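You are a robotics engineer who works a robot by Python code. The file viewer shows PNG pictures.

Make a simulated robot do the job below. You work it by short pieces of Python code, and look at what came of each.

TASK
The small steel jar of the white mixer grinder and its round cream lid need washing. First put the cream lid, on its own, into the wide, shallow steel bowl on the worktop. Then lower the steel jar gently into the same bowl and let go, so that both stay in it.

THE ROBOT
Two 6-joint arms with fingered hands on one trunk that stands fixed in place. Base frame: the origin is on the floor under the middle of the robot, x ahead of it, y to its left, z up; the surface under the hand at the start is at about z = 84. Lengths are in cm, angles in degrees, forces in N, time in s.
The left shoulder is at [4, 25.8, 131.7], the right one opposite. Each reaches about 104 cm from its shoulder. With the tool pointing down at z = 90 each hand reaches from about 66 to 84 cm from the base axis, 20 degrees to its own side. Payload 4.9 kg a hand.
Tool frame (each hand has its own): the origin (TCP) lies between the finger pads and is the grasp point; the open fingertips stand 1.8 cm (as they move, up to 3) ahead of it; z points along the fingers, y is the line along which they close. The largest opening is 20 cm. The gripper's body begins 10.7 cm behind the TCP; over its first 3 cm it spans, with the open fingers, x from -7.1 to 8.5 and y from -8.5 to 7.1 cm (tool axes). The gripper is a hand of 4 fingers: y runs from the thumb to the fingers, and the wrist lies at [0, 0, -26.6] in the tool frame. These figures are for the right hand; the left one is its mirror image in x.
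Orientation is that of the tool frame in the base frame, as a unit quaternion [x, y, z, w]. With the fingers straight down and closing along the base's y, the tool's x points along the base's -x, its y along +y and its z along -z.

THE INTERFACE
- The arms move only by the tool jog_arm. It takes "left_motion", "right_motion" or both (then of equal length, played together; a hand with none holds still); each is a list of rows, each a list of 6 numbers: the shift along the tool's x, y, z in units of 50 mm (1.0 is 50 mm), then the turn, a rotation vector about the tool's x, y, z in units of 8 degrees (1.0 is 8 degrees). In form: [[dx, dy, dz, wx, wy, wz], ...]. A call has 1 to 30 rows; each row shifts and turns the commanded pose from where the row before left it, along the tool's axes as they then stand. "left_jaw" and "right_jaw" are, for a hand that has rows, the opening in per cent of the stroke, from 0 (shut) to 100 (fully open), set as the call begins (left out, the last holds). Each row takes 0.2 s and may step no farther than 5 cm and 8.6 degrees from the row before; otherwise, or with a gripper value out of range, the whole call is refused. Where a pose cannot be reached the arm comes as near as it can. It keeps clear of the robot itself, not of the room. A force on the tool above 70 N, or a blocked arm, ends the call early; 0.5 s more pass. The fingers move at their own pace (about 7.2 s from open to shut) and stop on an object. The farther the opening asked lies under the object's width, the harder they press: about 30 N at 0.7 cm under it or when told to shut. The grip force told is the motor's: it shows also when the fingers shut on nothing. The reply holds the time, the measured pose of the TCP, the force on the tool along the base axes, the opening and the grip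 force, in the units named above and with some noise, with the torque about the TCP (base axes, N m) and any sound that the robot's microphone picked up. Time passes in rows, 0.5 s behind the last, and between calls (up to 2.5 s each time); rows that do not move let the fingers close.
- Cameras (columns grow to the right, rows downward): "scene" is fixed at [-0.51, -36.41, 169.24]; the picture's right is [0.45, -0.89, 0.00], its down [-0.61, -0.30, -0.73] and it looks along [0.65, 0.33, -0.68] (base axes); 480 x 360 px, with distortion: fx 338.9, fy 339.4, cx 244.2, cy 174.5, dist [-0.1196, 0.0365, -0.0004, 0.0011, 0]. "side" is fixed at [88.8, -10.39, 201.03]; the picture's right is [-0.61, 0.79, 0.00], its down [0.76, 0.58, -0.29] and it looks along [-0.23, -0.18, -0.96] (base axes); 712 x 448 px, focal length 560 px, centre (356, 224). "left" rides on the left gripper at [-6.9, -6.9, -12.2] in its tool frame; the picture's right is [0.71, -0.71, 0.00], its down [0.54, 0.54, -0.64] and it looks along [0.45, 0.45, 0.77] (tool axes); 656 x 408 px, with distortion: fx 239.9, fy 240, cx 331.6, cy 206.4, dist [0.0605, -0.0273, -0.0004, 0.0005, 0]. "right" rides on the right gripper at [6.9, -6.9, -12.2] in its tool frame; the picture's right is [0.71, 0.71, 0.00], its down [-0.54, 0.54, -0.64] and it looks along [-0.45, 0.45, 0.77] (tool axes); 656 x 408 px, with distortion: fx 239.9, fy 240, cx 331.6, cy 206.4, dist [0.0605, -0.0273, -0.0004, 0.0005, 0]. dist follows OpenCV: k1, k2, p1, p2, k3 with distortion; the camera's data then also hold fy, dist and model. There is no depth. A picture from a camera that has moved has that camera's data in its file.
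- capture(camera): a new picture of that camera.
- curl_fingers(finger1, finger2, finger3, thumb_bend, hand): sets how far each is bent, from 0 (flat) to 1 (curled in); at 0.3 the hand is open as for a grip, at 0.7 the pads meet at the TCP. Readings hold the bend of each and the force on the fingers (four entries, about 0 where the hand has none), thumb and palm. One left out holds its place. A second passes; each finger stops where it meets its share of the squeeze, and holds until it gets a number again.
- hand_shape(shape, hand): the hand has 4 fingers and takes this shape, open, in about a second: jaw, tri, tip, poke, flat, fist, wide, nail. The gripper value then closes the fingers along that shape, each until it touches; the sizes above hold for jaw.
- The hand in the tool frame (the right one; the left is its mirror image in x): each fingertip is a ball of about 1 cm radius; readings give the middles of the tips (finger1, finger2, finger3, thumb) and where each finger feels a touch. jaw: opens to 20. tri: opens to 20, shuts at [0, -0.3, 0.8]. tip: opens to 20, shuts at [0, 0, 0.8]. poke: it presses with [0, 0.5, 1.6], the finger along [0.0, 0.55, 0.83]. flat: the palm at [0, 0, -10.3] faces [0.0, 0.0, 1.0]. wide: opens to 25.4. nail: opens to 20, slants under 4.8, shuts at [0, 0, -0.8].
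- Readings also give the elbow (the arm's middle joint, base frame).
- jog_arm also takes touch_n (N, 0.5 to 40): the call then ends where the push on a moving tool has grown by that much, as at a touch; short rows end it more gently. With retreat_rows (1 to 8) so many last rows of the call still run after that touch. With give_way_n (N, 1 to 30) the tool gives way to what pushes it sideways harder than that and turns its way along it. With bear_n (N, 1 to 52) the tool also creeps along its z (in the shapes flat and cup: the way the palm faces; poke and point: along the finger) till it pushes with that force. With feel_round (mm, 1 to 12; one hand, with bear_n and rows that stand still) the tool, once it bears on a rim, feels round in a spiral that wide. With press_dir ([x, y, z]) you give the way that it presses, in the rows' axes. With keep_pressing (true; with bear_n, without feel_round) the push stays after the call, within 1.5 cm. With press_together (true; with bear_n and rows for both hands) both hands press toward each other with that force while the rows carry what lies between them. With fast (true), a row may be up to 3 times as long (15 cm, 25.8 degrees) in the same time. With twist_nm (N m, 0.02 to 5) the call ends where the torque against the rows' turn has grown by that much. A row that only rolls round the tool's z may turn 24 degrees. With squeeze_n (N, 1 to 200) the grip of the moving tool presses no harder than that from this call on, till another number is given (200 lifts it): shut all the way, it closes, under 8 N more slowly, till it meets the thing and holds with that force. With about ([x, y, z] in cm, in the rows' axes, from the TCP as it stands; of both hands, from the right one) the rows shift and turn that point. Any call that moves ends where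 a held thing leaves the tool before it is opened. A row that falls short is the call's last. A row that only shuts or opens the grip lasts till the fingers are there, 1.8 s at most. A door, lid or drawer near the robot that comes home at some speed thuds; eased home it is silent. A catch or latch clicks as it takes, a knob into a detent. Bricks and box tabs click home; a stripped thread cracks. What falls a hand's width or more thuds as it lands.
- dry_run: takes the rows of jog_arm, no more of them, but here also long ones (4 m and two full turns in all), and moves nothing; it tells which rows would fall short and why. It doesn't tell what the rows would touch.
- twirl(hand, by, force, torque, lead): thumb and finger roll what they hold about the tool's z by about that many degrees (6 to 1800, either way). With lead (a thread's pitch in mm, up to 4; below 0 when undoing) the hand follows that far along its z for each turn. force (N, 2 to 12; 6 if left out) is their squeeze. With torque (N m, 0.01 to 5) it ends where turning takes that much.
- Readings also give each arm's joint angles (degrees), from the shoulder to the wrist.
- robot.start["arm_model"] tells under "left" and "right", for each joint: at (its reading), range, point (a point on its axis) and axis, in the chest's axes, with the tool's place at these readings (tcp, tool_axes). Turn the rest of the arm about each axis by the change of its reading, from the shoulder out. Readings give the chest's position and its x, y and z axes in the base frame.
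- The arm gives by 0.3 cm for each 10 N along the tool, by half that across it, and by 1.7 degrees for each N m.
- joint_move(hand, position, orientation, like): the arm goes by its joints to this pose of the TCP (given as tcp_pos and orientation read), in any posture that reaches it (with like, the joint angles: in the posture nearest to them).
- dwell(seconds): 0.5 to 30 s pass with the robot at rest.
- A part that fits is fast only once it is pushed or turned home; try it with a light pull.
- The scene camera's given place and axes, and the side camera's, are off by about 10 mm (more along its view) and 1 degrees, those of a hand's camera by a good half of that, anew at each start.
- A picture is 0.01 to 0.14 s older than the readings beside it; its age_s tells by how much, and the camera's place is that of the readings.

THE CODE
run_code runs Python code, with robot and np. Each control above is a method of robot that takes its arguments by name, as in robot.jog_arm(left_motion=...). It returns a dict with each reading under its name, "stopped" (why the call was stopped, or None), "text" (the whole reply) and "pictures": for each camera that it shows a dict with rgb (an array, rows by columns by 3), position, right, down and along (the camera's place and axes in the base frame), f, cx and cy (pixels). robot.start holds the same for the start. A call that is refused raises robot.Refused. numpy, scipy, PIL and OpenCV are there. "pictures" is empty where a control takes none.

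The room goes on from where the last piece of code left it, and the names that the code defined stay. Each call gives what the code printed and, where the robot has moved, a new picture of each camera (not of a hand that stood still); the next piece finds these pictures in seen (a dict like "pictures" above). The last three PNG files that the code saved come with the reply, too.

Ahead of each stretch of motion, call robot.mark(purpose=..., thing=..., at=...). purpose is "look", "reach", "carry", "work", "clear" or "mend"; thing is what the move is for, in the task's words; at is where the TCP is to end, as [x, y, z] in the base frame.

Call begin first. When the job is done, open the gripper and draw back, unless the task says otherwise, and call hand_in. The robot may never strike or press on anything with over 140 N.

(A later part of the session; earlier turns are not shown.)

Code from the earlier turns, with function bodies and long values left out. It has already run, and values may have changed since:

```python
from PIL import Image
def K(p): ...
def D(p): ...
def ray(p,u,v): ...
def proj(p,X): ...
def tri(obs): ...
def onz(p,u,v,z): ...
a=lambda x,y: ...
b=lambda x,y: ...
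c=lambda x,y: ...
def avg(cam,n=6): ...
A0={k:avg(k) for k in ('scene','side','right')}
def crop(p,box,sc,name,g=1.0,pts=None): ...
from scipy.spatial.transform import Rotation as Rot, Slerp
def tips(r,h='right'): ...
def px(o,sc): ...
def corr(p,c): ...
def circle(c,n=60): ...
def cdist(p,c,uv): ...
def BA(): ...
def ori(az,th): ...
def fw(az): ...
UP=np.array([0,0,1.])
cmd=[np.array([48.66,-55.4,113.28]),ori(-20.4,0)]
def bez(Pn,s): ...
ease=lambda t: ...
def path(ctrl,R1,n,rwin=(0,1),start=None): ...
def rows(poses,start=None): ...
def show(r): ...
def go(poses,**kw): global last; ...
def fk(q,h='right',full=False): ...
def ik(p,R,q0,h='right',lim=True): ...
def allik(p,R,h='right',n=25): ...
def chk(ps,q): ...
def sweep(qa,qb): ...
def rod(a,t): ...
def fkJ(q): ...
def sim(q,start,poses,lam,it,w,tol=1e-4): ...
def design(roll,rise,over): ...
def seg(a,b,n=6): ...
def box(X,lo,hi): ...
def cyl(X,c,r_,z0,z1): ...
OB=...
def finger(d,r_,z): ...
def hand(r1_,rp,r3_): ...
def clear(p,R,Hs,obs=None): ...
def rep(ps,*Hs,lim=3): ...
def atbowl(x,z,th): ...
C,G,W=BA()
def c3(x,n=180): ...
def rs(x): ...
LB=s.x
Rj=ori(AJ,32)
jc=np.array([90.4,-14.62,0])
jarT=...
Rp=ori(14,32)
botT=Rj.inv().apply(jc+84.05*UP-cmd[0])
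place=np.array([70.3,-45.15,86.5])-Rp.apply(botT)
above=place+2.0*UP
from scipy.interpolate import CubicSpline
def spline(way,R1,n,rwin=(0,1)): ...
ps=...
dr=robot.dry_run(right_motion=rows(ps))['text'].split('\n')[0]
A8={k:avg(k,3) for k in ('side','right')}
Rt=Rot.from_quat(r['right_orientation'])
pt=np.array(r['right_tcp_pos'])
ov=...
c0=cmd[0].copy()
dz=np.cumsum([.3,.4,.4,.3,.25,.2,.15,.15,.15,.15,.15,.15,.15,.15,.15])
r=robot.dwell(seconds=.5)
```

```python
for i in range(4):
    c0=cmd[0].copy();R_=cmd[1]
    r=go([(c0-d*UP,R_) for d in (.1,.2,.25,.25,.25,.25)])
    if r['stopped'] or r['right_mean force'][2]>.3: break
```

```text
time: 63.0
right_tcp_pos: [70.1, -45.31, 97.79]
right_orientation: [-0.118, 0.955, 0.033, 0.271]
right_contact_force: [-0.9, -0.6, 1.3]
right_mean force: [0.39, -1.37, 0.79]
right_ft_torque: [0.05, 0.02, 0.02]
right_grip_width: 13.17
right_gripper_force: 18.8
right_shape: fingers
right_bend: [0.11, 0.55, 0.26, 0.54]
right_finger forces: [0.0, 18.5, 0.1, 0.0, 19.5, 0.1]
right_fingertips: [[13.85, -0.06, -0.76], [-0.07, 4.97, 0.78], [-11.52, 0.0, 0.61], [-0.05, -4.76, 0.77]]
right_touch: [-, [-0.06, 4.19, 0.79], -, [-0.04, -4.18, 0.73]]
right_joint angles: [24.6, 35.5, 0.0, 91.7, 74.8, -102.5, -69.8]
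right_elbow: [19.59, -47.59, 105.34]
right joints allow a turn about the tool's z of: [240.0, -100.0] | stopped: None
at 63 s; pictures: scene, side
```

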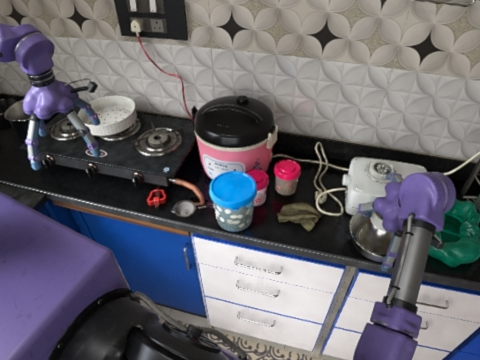

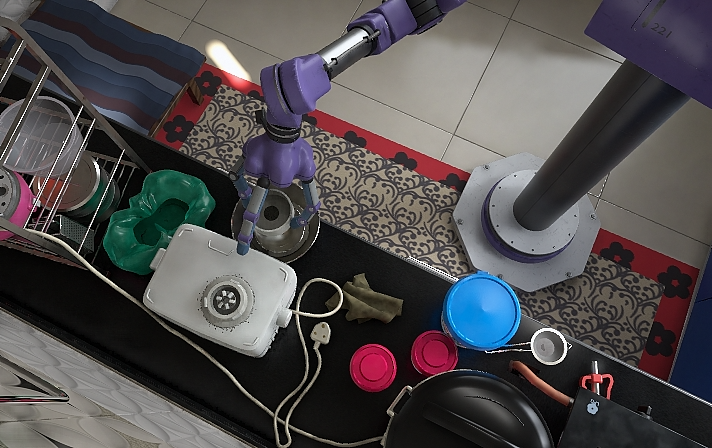

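```python
end=cmd[0]-12*fw(14)+15*UP
robot.mark(purpose='clear',thing='steel jar',at=[float(v) for v in end])
r=go([(cmd[0].copy(),cmd[1])]*6,right_jaw=70)
if max(r['right_finger forces'])<1 and r['right_fingertips'][1][1]>5.9 and r['right_fingertips'][3][1]<-5.9:
    ps=path([cmd[0]-1.5*fw(14)+8*UP,end],ori(14,36),10)
    dr=robot.dry_run(right_motion=rows(ps))['text'].split('\n')[0];print(dr)
    if 'every' in dr: r=go(ps,right_jaw=100)
```

```text
time: 65.4
right_tcp_pos: [70.17, -45.22, 97.76]
right_orientation: [-0.118, 0.955, 0.033, 0.271]
right_contact_force: [-0.3, 0.7, -0.1]
right_mean force: [-0.22, -0.18, 0.24]
right_ft_torque: [-0.02, -0.02, -0.01]
right_grip_width: 14.0
right_gripper_force: 0.1
right_shape: tip
right_bend: [0.0, 0.42, 0.0, 0.42]
right_finger forces: [0.0, 0.0, 0.1, 0.1, 0.0, 0.0]
right_fingertips: [[14.56, -0.02, -1.32], [0.02, 7.99, 0.8], [-14.64, 0.02, -1.39], [-0.07, -7.89, 0.77]]
right_joint angles: [24.6, 35.3, 0.0, 91.6, 74.4, -102.4, -70.0]
right_elbow: [19.71, -47.22, 105.43]
right joints allow a turn about the tool's z of: [240.0, -100.0] | stopped: None
right hand would fall short: row 9, 10 (row 9: the arm can't take that pose from this posture; short by 1.9 cm and 0.0 degrees; no clear posture reaches the last pose from here; it does with the tool turned by [-11.0, 8.0, -6.0] degrees about the base axes)
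at 65 s; pictures: scene, right, side
```

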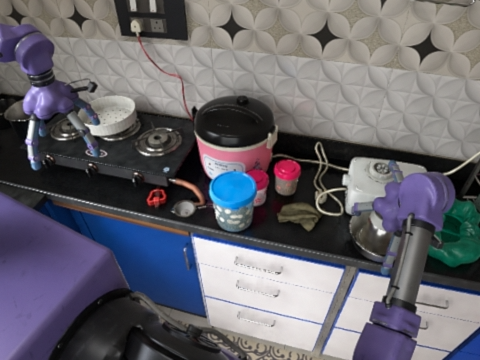

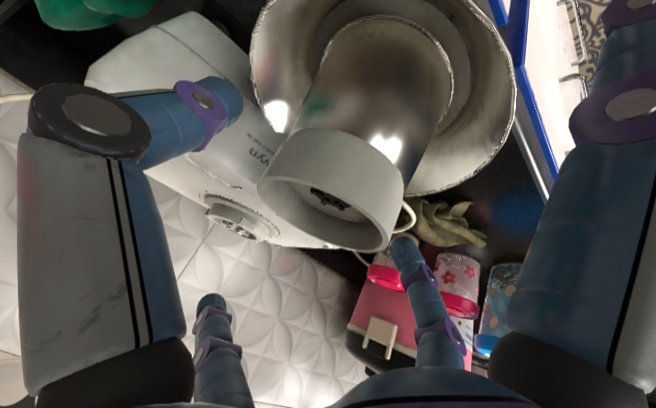

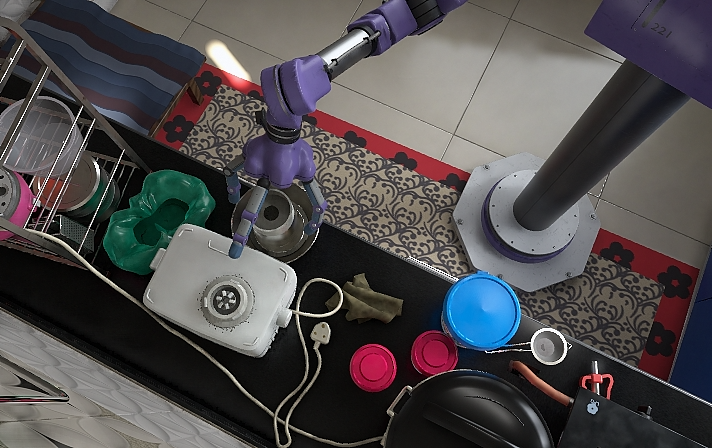

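```python
end=np.array([63,-36,114.]);Re=ori(10,42)
ps=path([cmd[0]-1.5*fw(14)+12*UP,end],Re,11,(.2,1))
OB['jar']=lambda X:cyl(X,[70.5,-45.2],4.6,86,99.2)
mn=min(min(clear(p,R,H).values()) for p,R in ps for H in (hand(14.4,7.9,14.4),hand(14.4,11,14.4)))
dr=robot.dry_run(right_motion=rows(ps))['text'].split('\n')[0];print(dr,mn)
assert 'every' in dr and mn>1.5
robot.mark(purpose='clear',thing='steel jar',at=end.tolist())
r=go(ps,right_jaw=100)
A9={k:avg(k,3) for k in ('scene','side')}
crop(A9['scene'],(230,110,480,290),5,'a.png',.8)
Image.fromarray(np.vstack([A0['side']['rgb'][160:,90:600],A9['side']['rgb'][160:,90:600]])).resize((1020,1152),Image.LANCZOS).save('b.png')
crop(A9['side'],(205,150,345,280),7,'c.png',.8)
```

```text
every row is in reach 2.2
time: 68.1
right_tcp_pos: [63.18, -35.84, 114.23]
right_orientation: [-0.083, 0.929, 0.032, 0.359]
right_contact_force: [-0.4, 0.2, -0.3]
right_ft_torque: [0.01, -0.02, -0.05]
right_grip_width: 20.0
right_gripper_force: 0.0
right_shape: tip
right_bend: [0.0, 0.3, 0.0, 0.3]
right_finger forces: [0.1, 0.0, 0.0, 0.0, 0.0, 0.1]
right_fingertips: [[14.56, -0.02, -1.32], [0.02, 11.01, 0.97], [-14.64, 0.02, -1.39], [0.04, -10.95, 0.83]]
right_joint angles: [23.2, 42.6, 0.0, 121.2, 83.6, -113.3, -39.3]
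right_elbow: [17.79, -50.97, 107.93]
right joints allow a turn about the tool's z of: [210.0, -130.0] | stopped: None
at 68 s; pictures: scene, right, side, a.png, b.png, c.png
```

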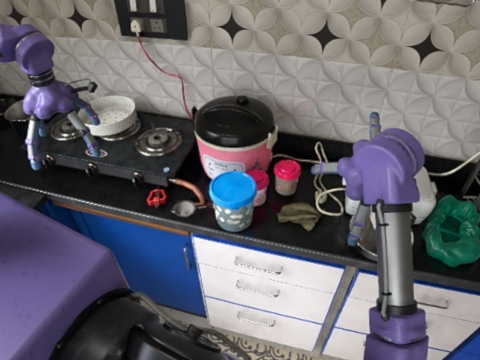

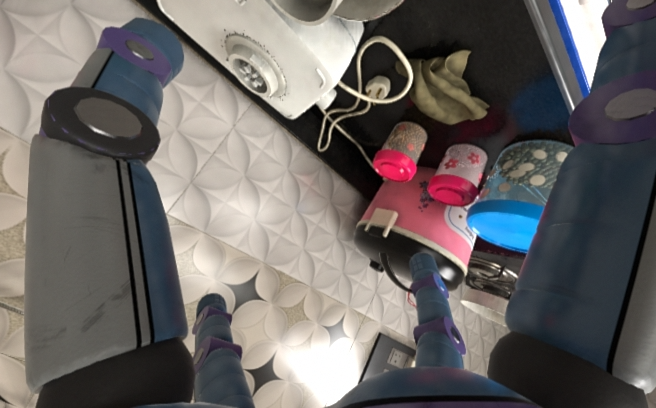

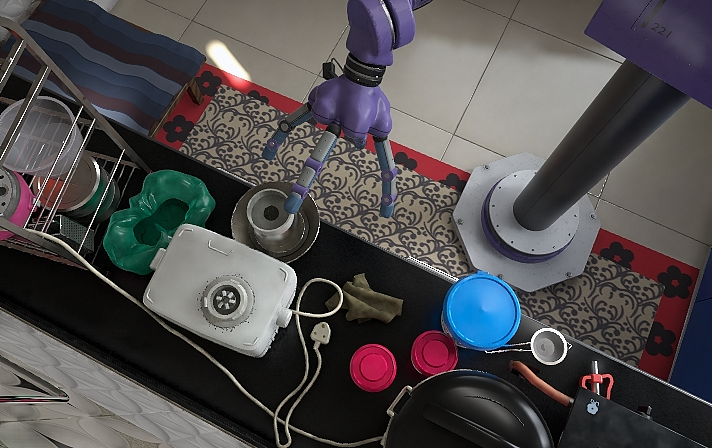

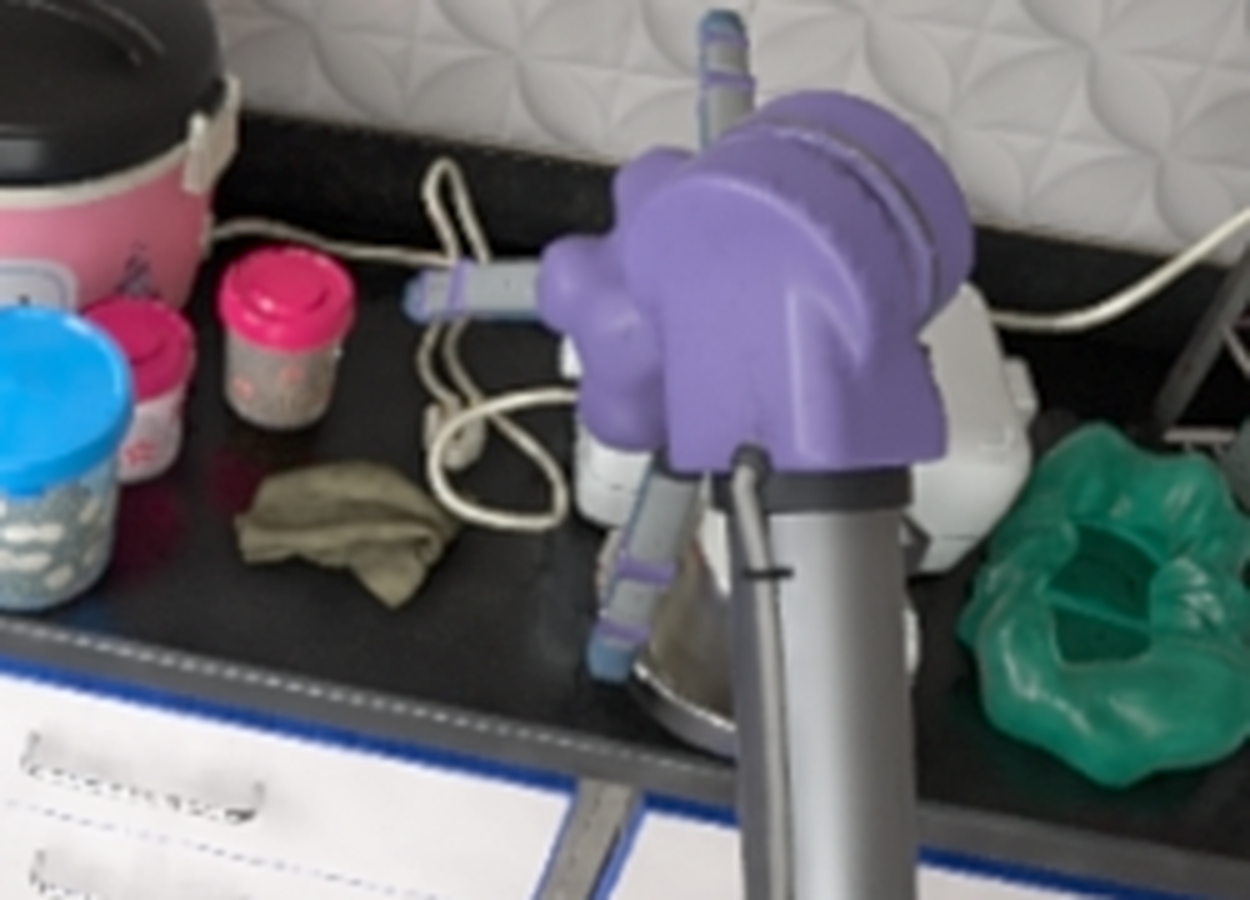

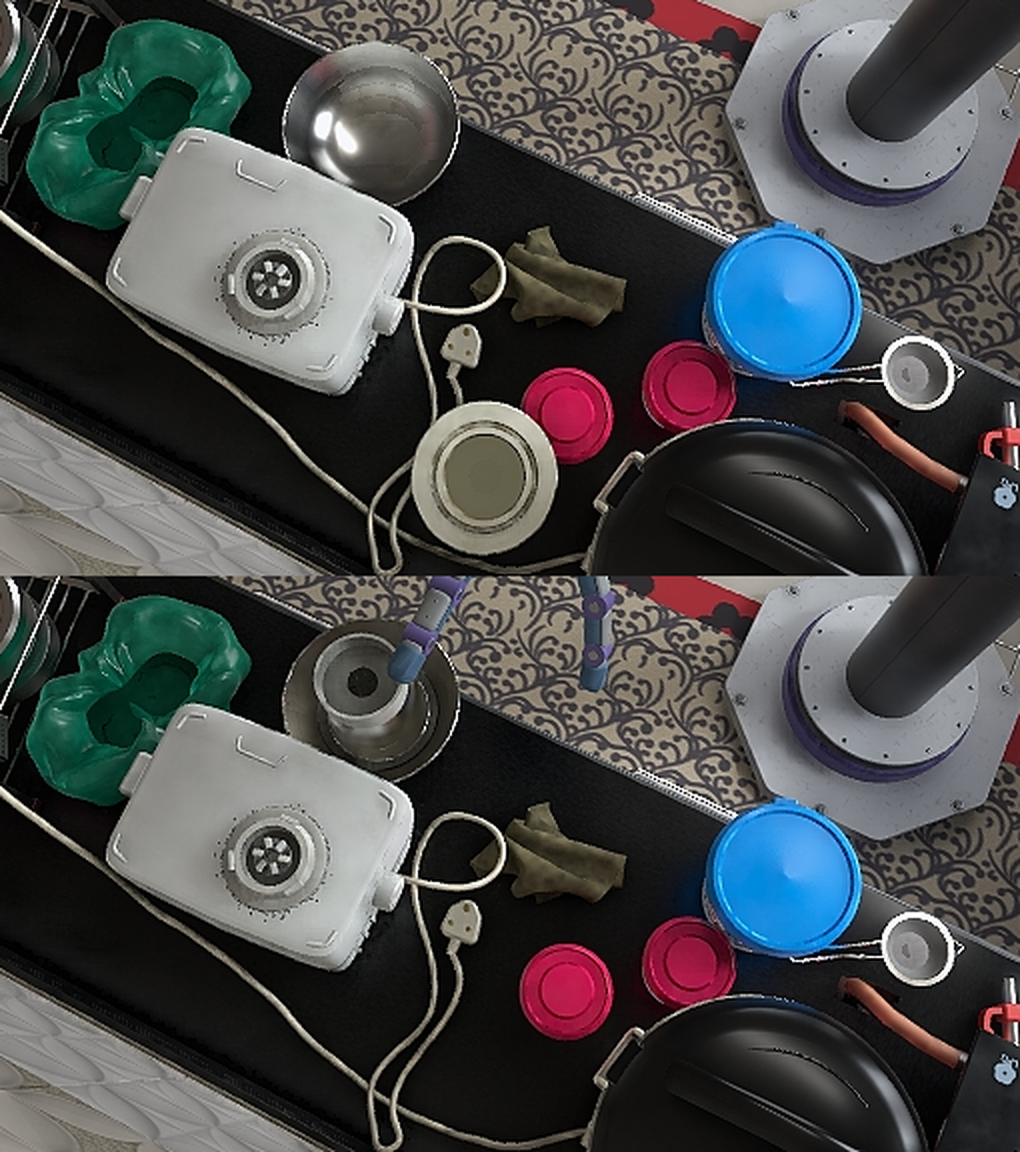

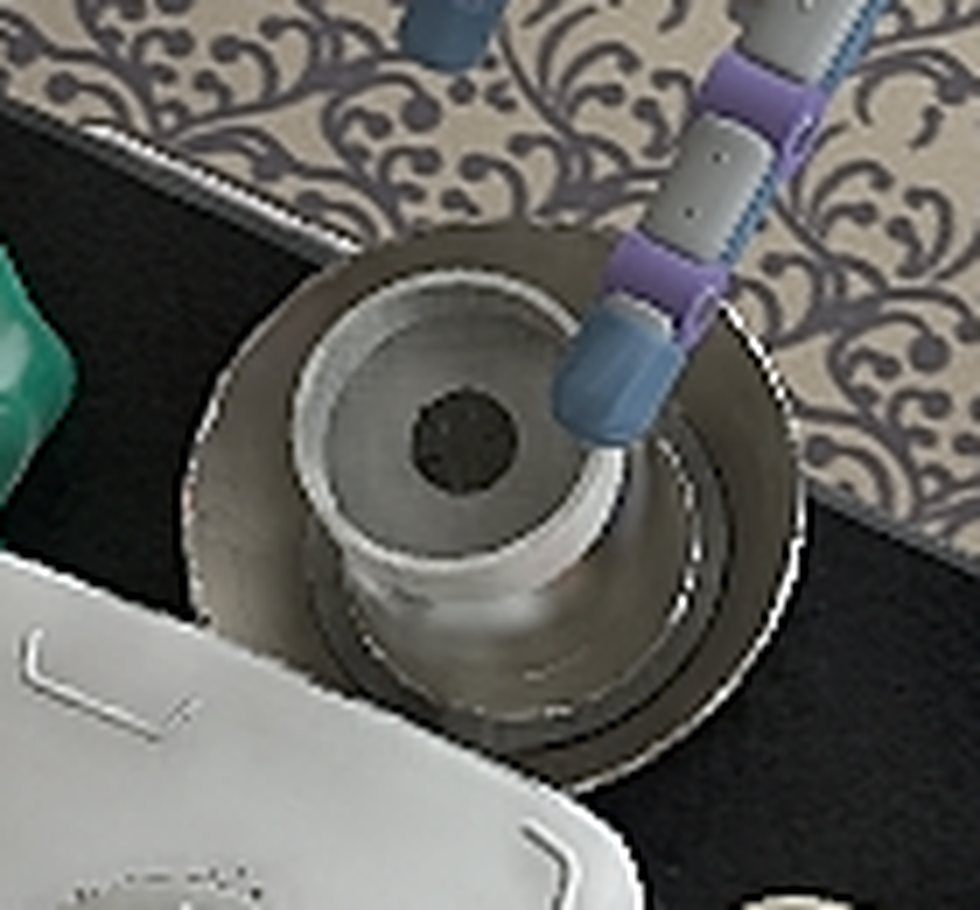

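Request:
hand_in()

```text
Handed in.
```

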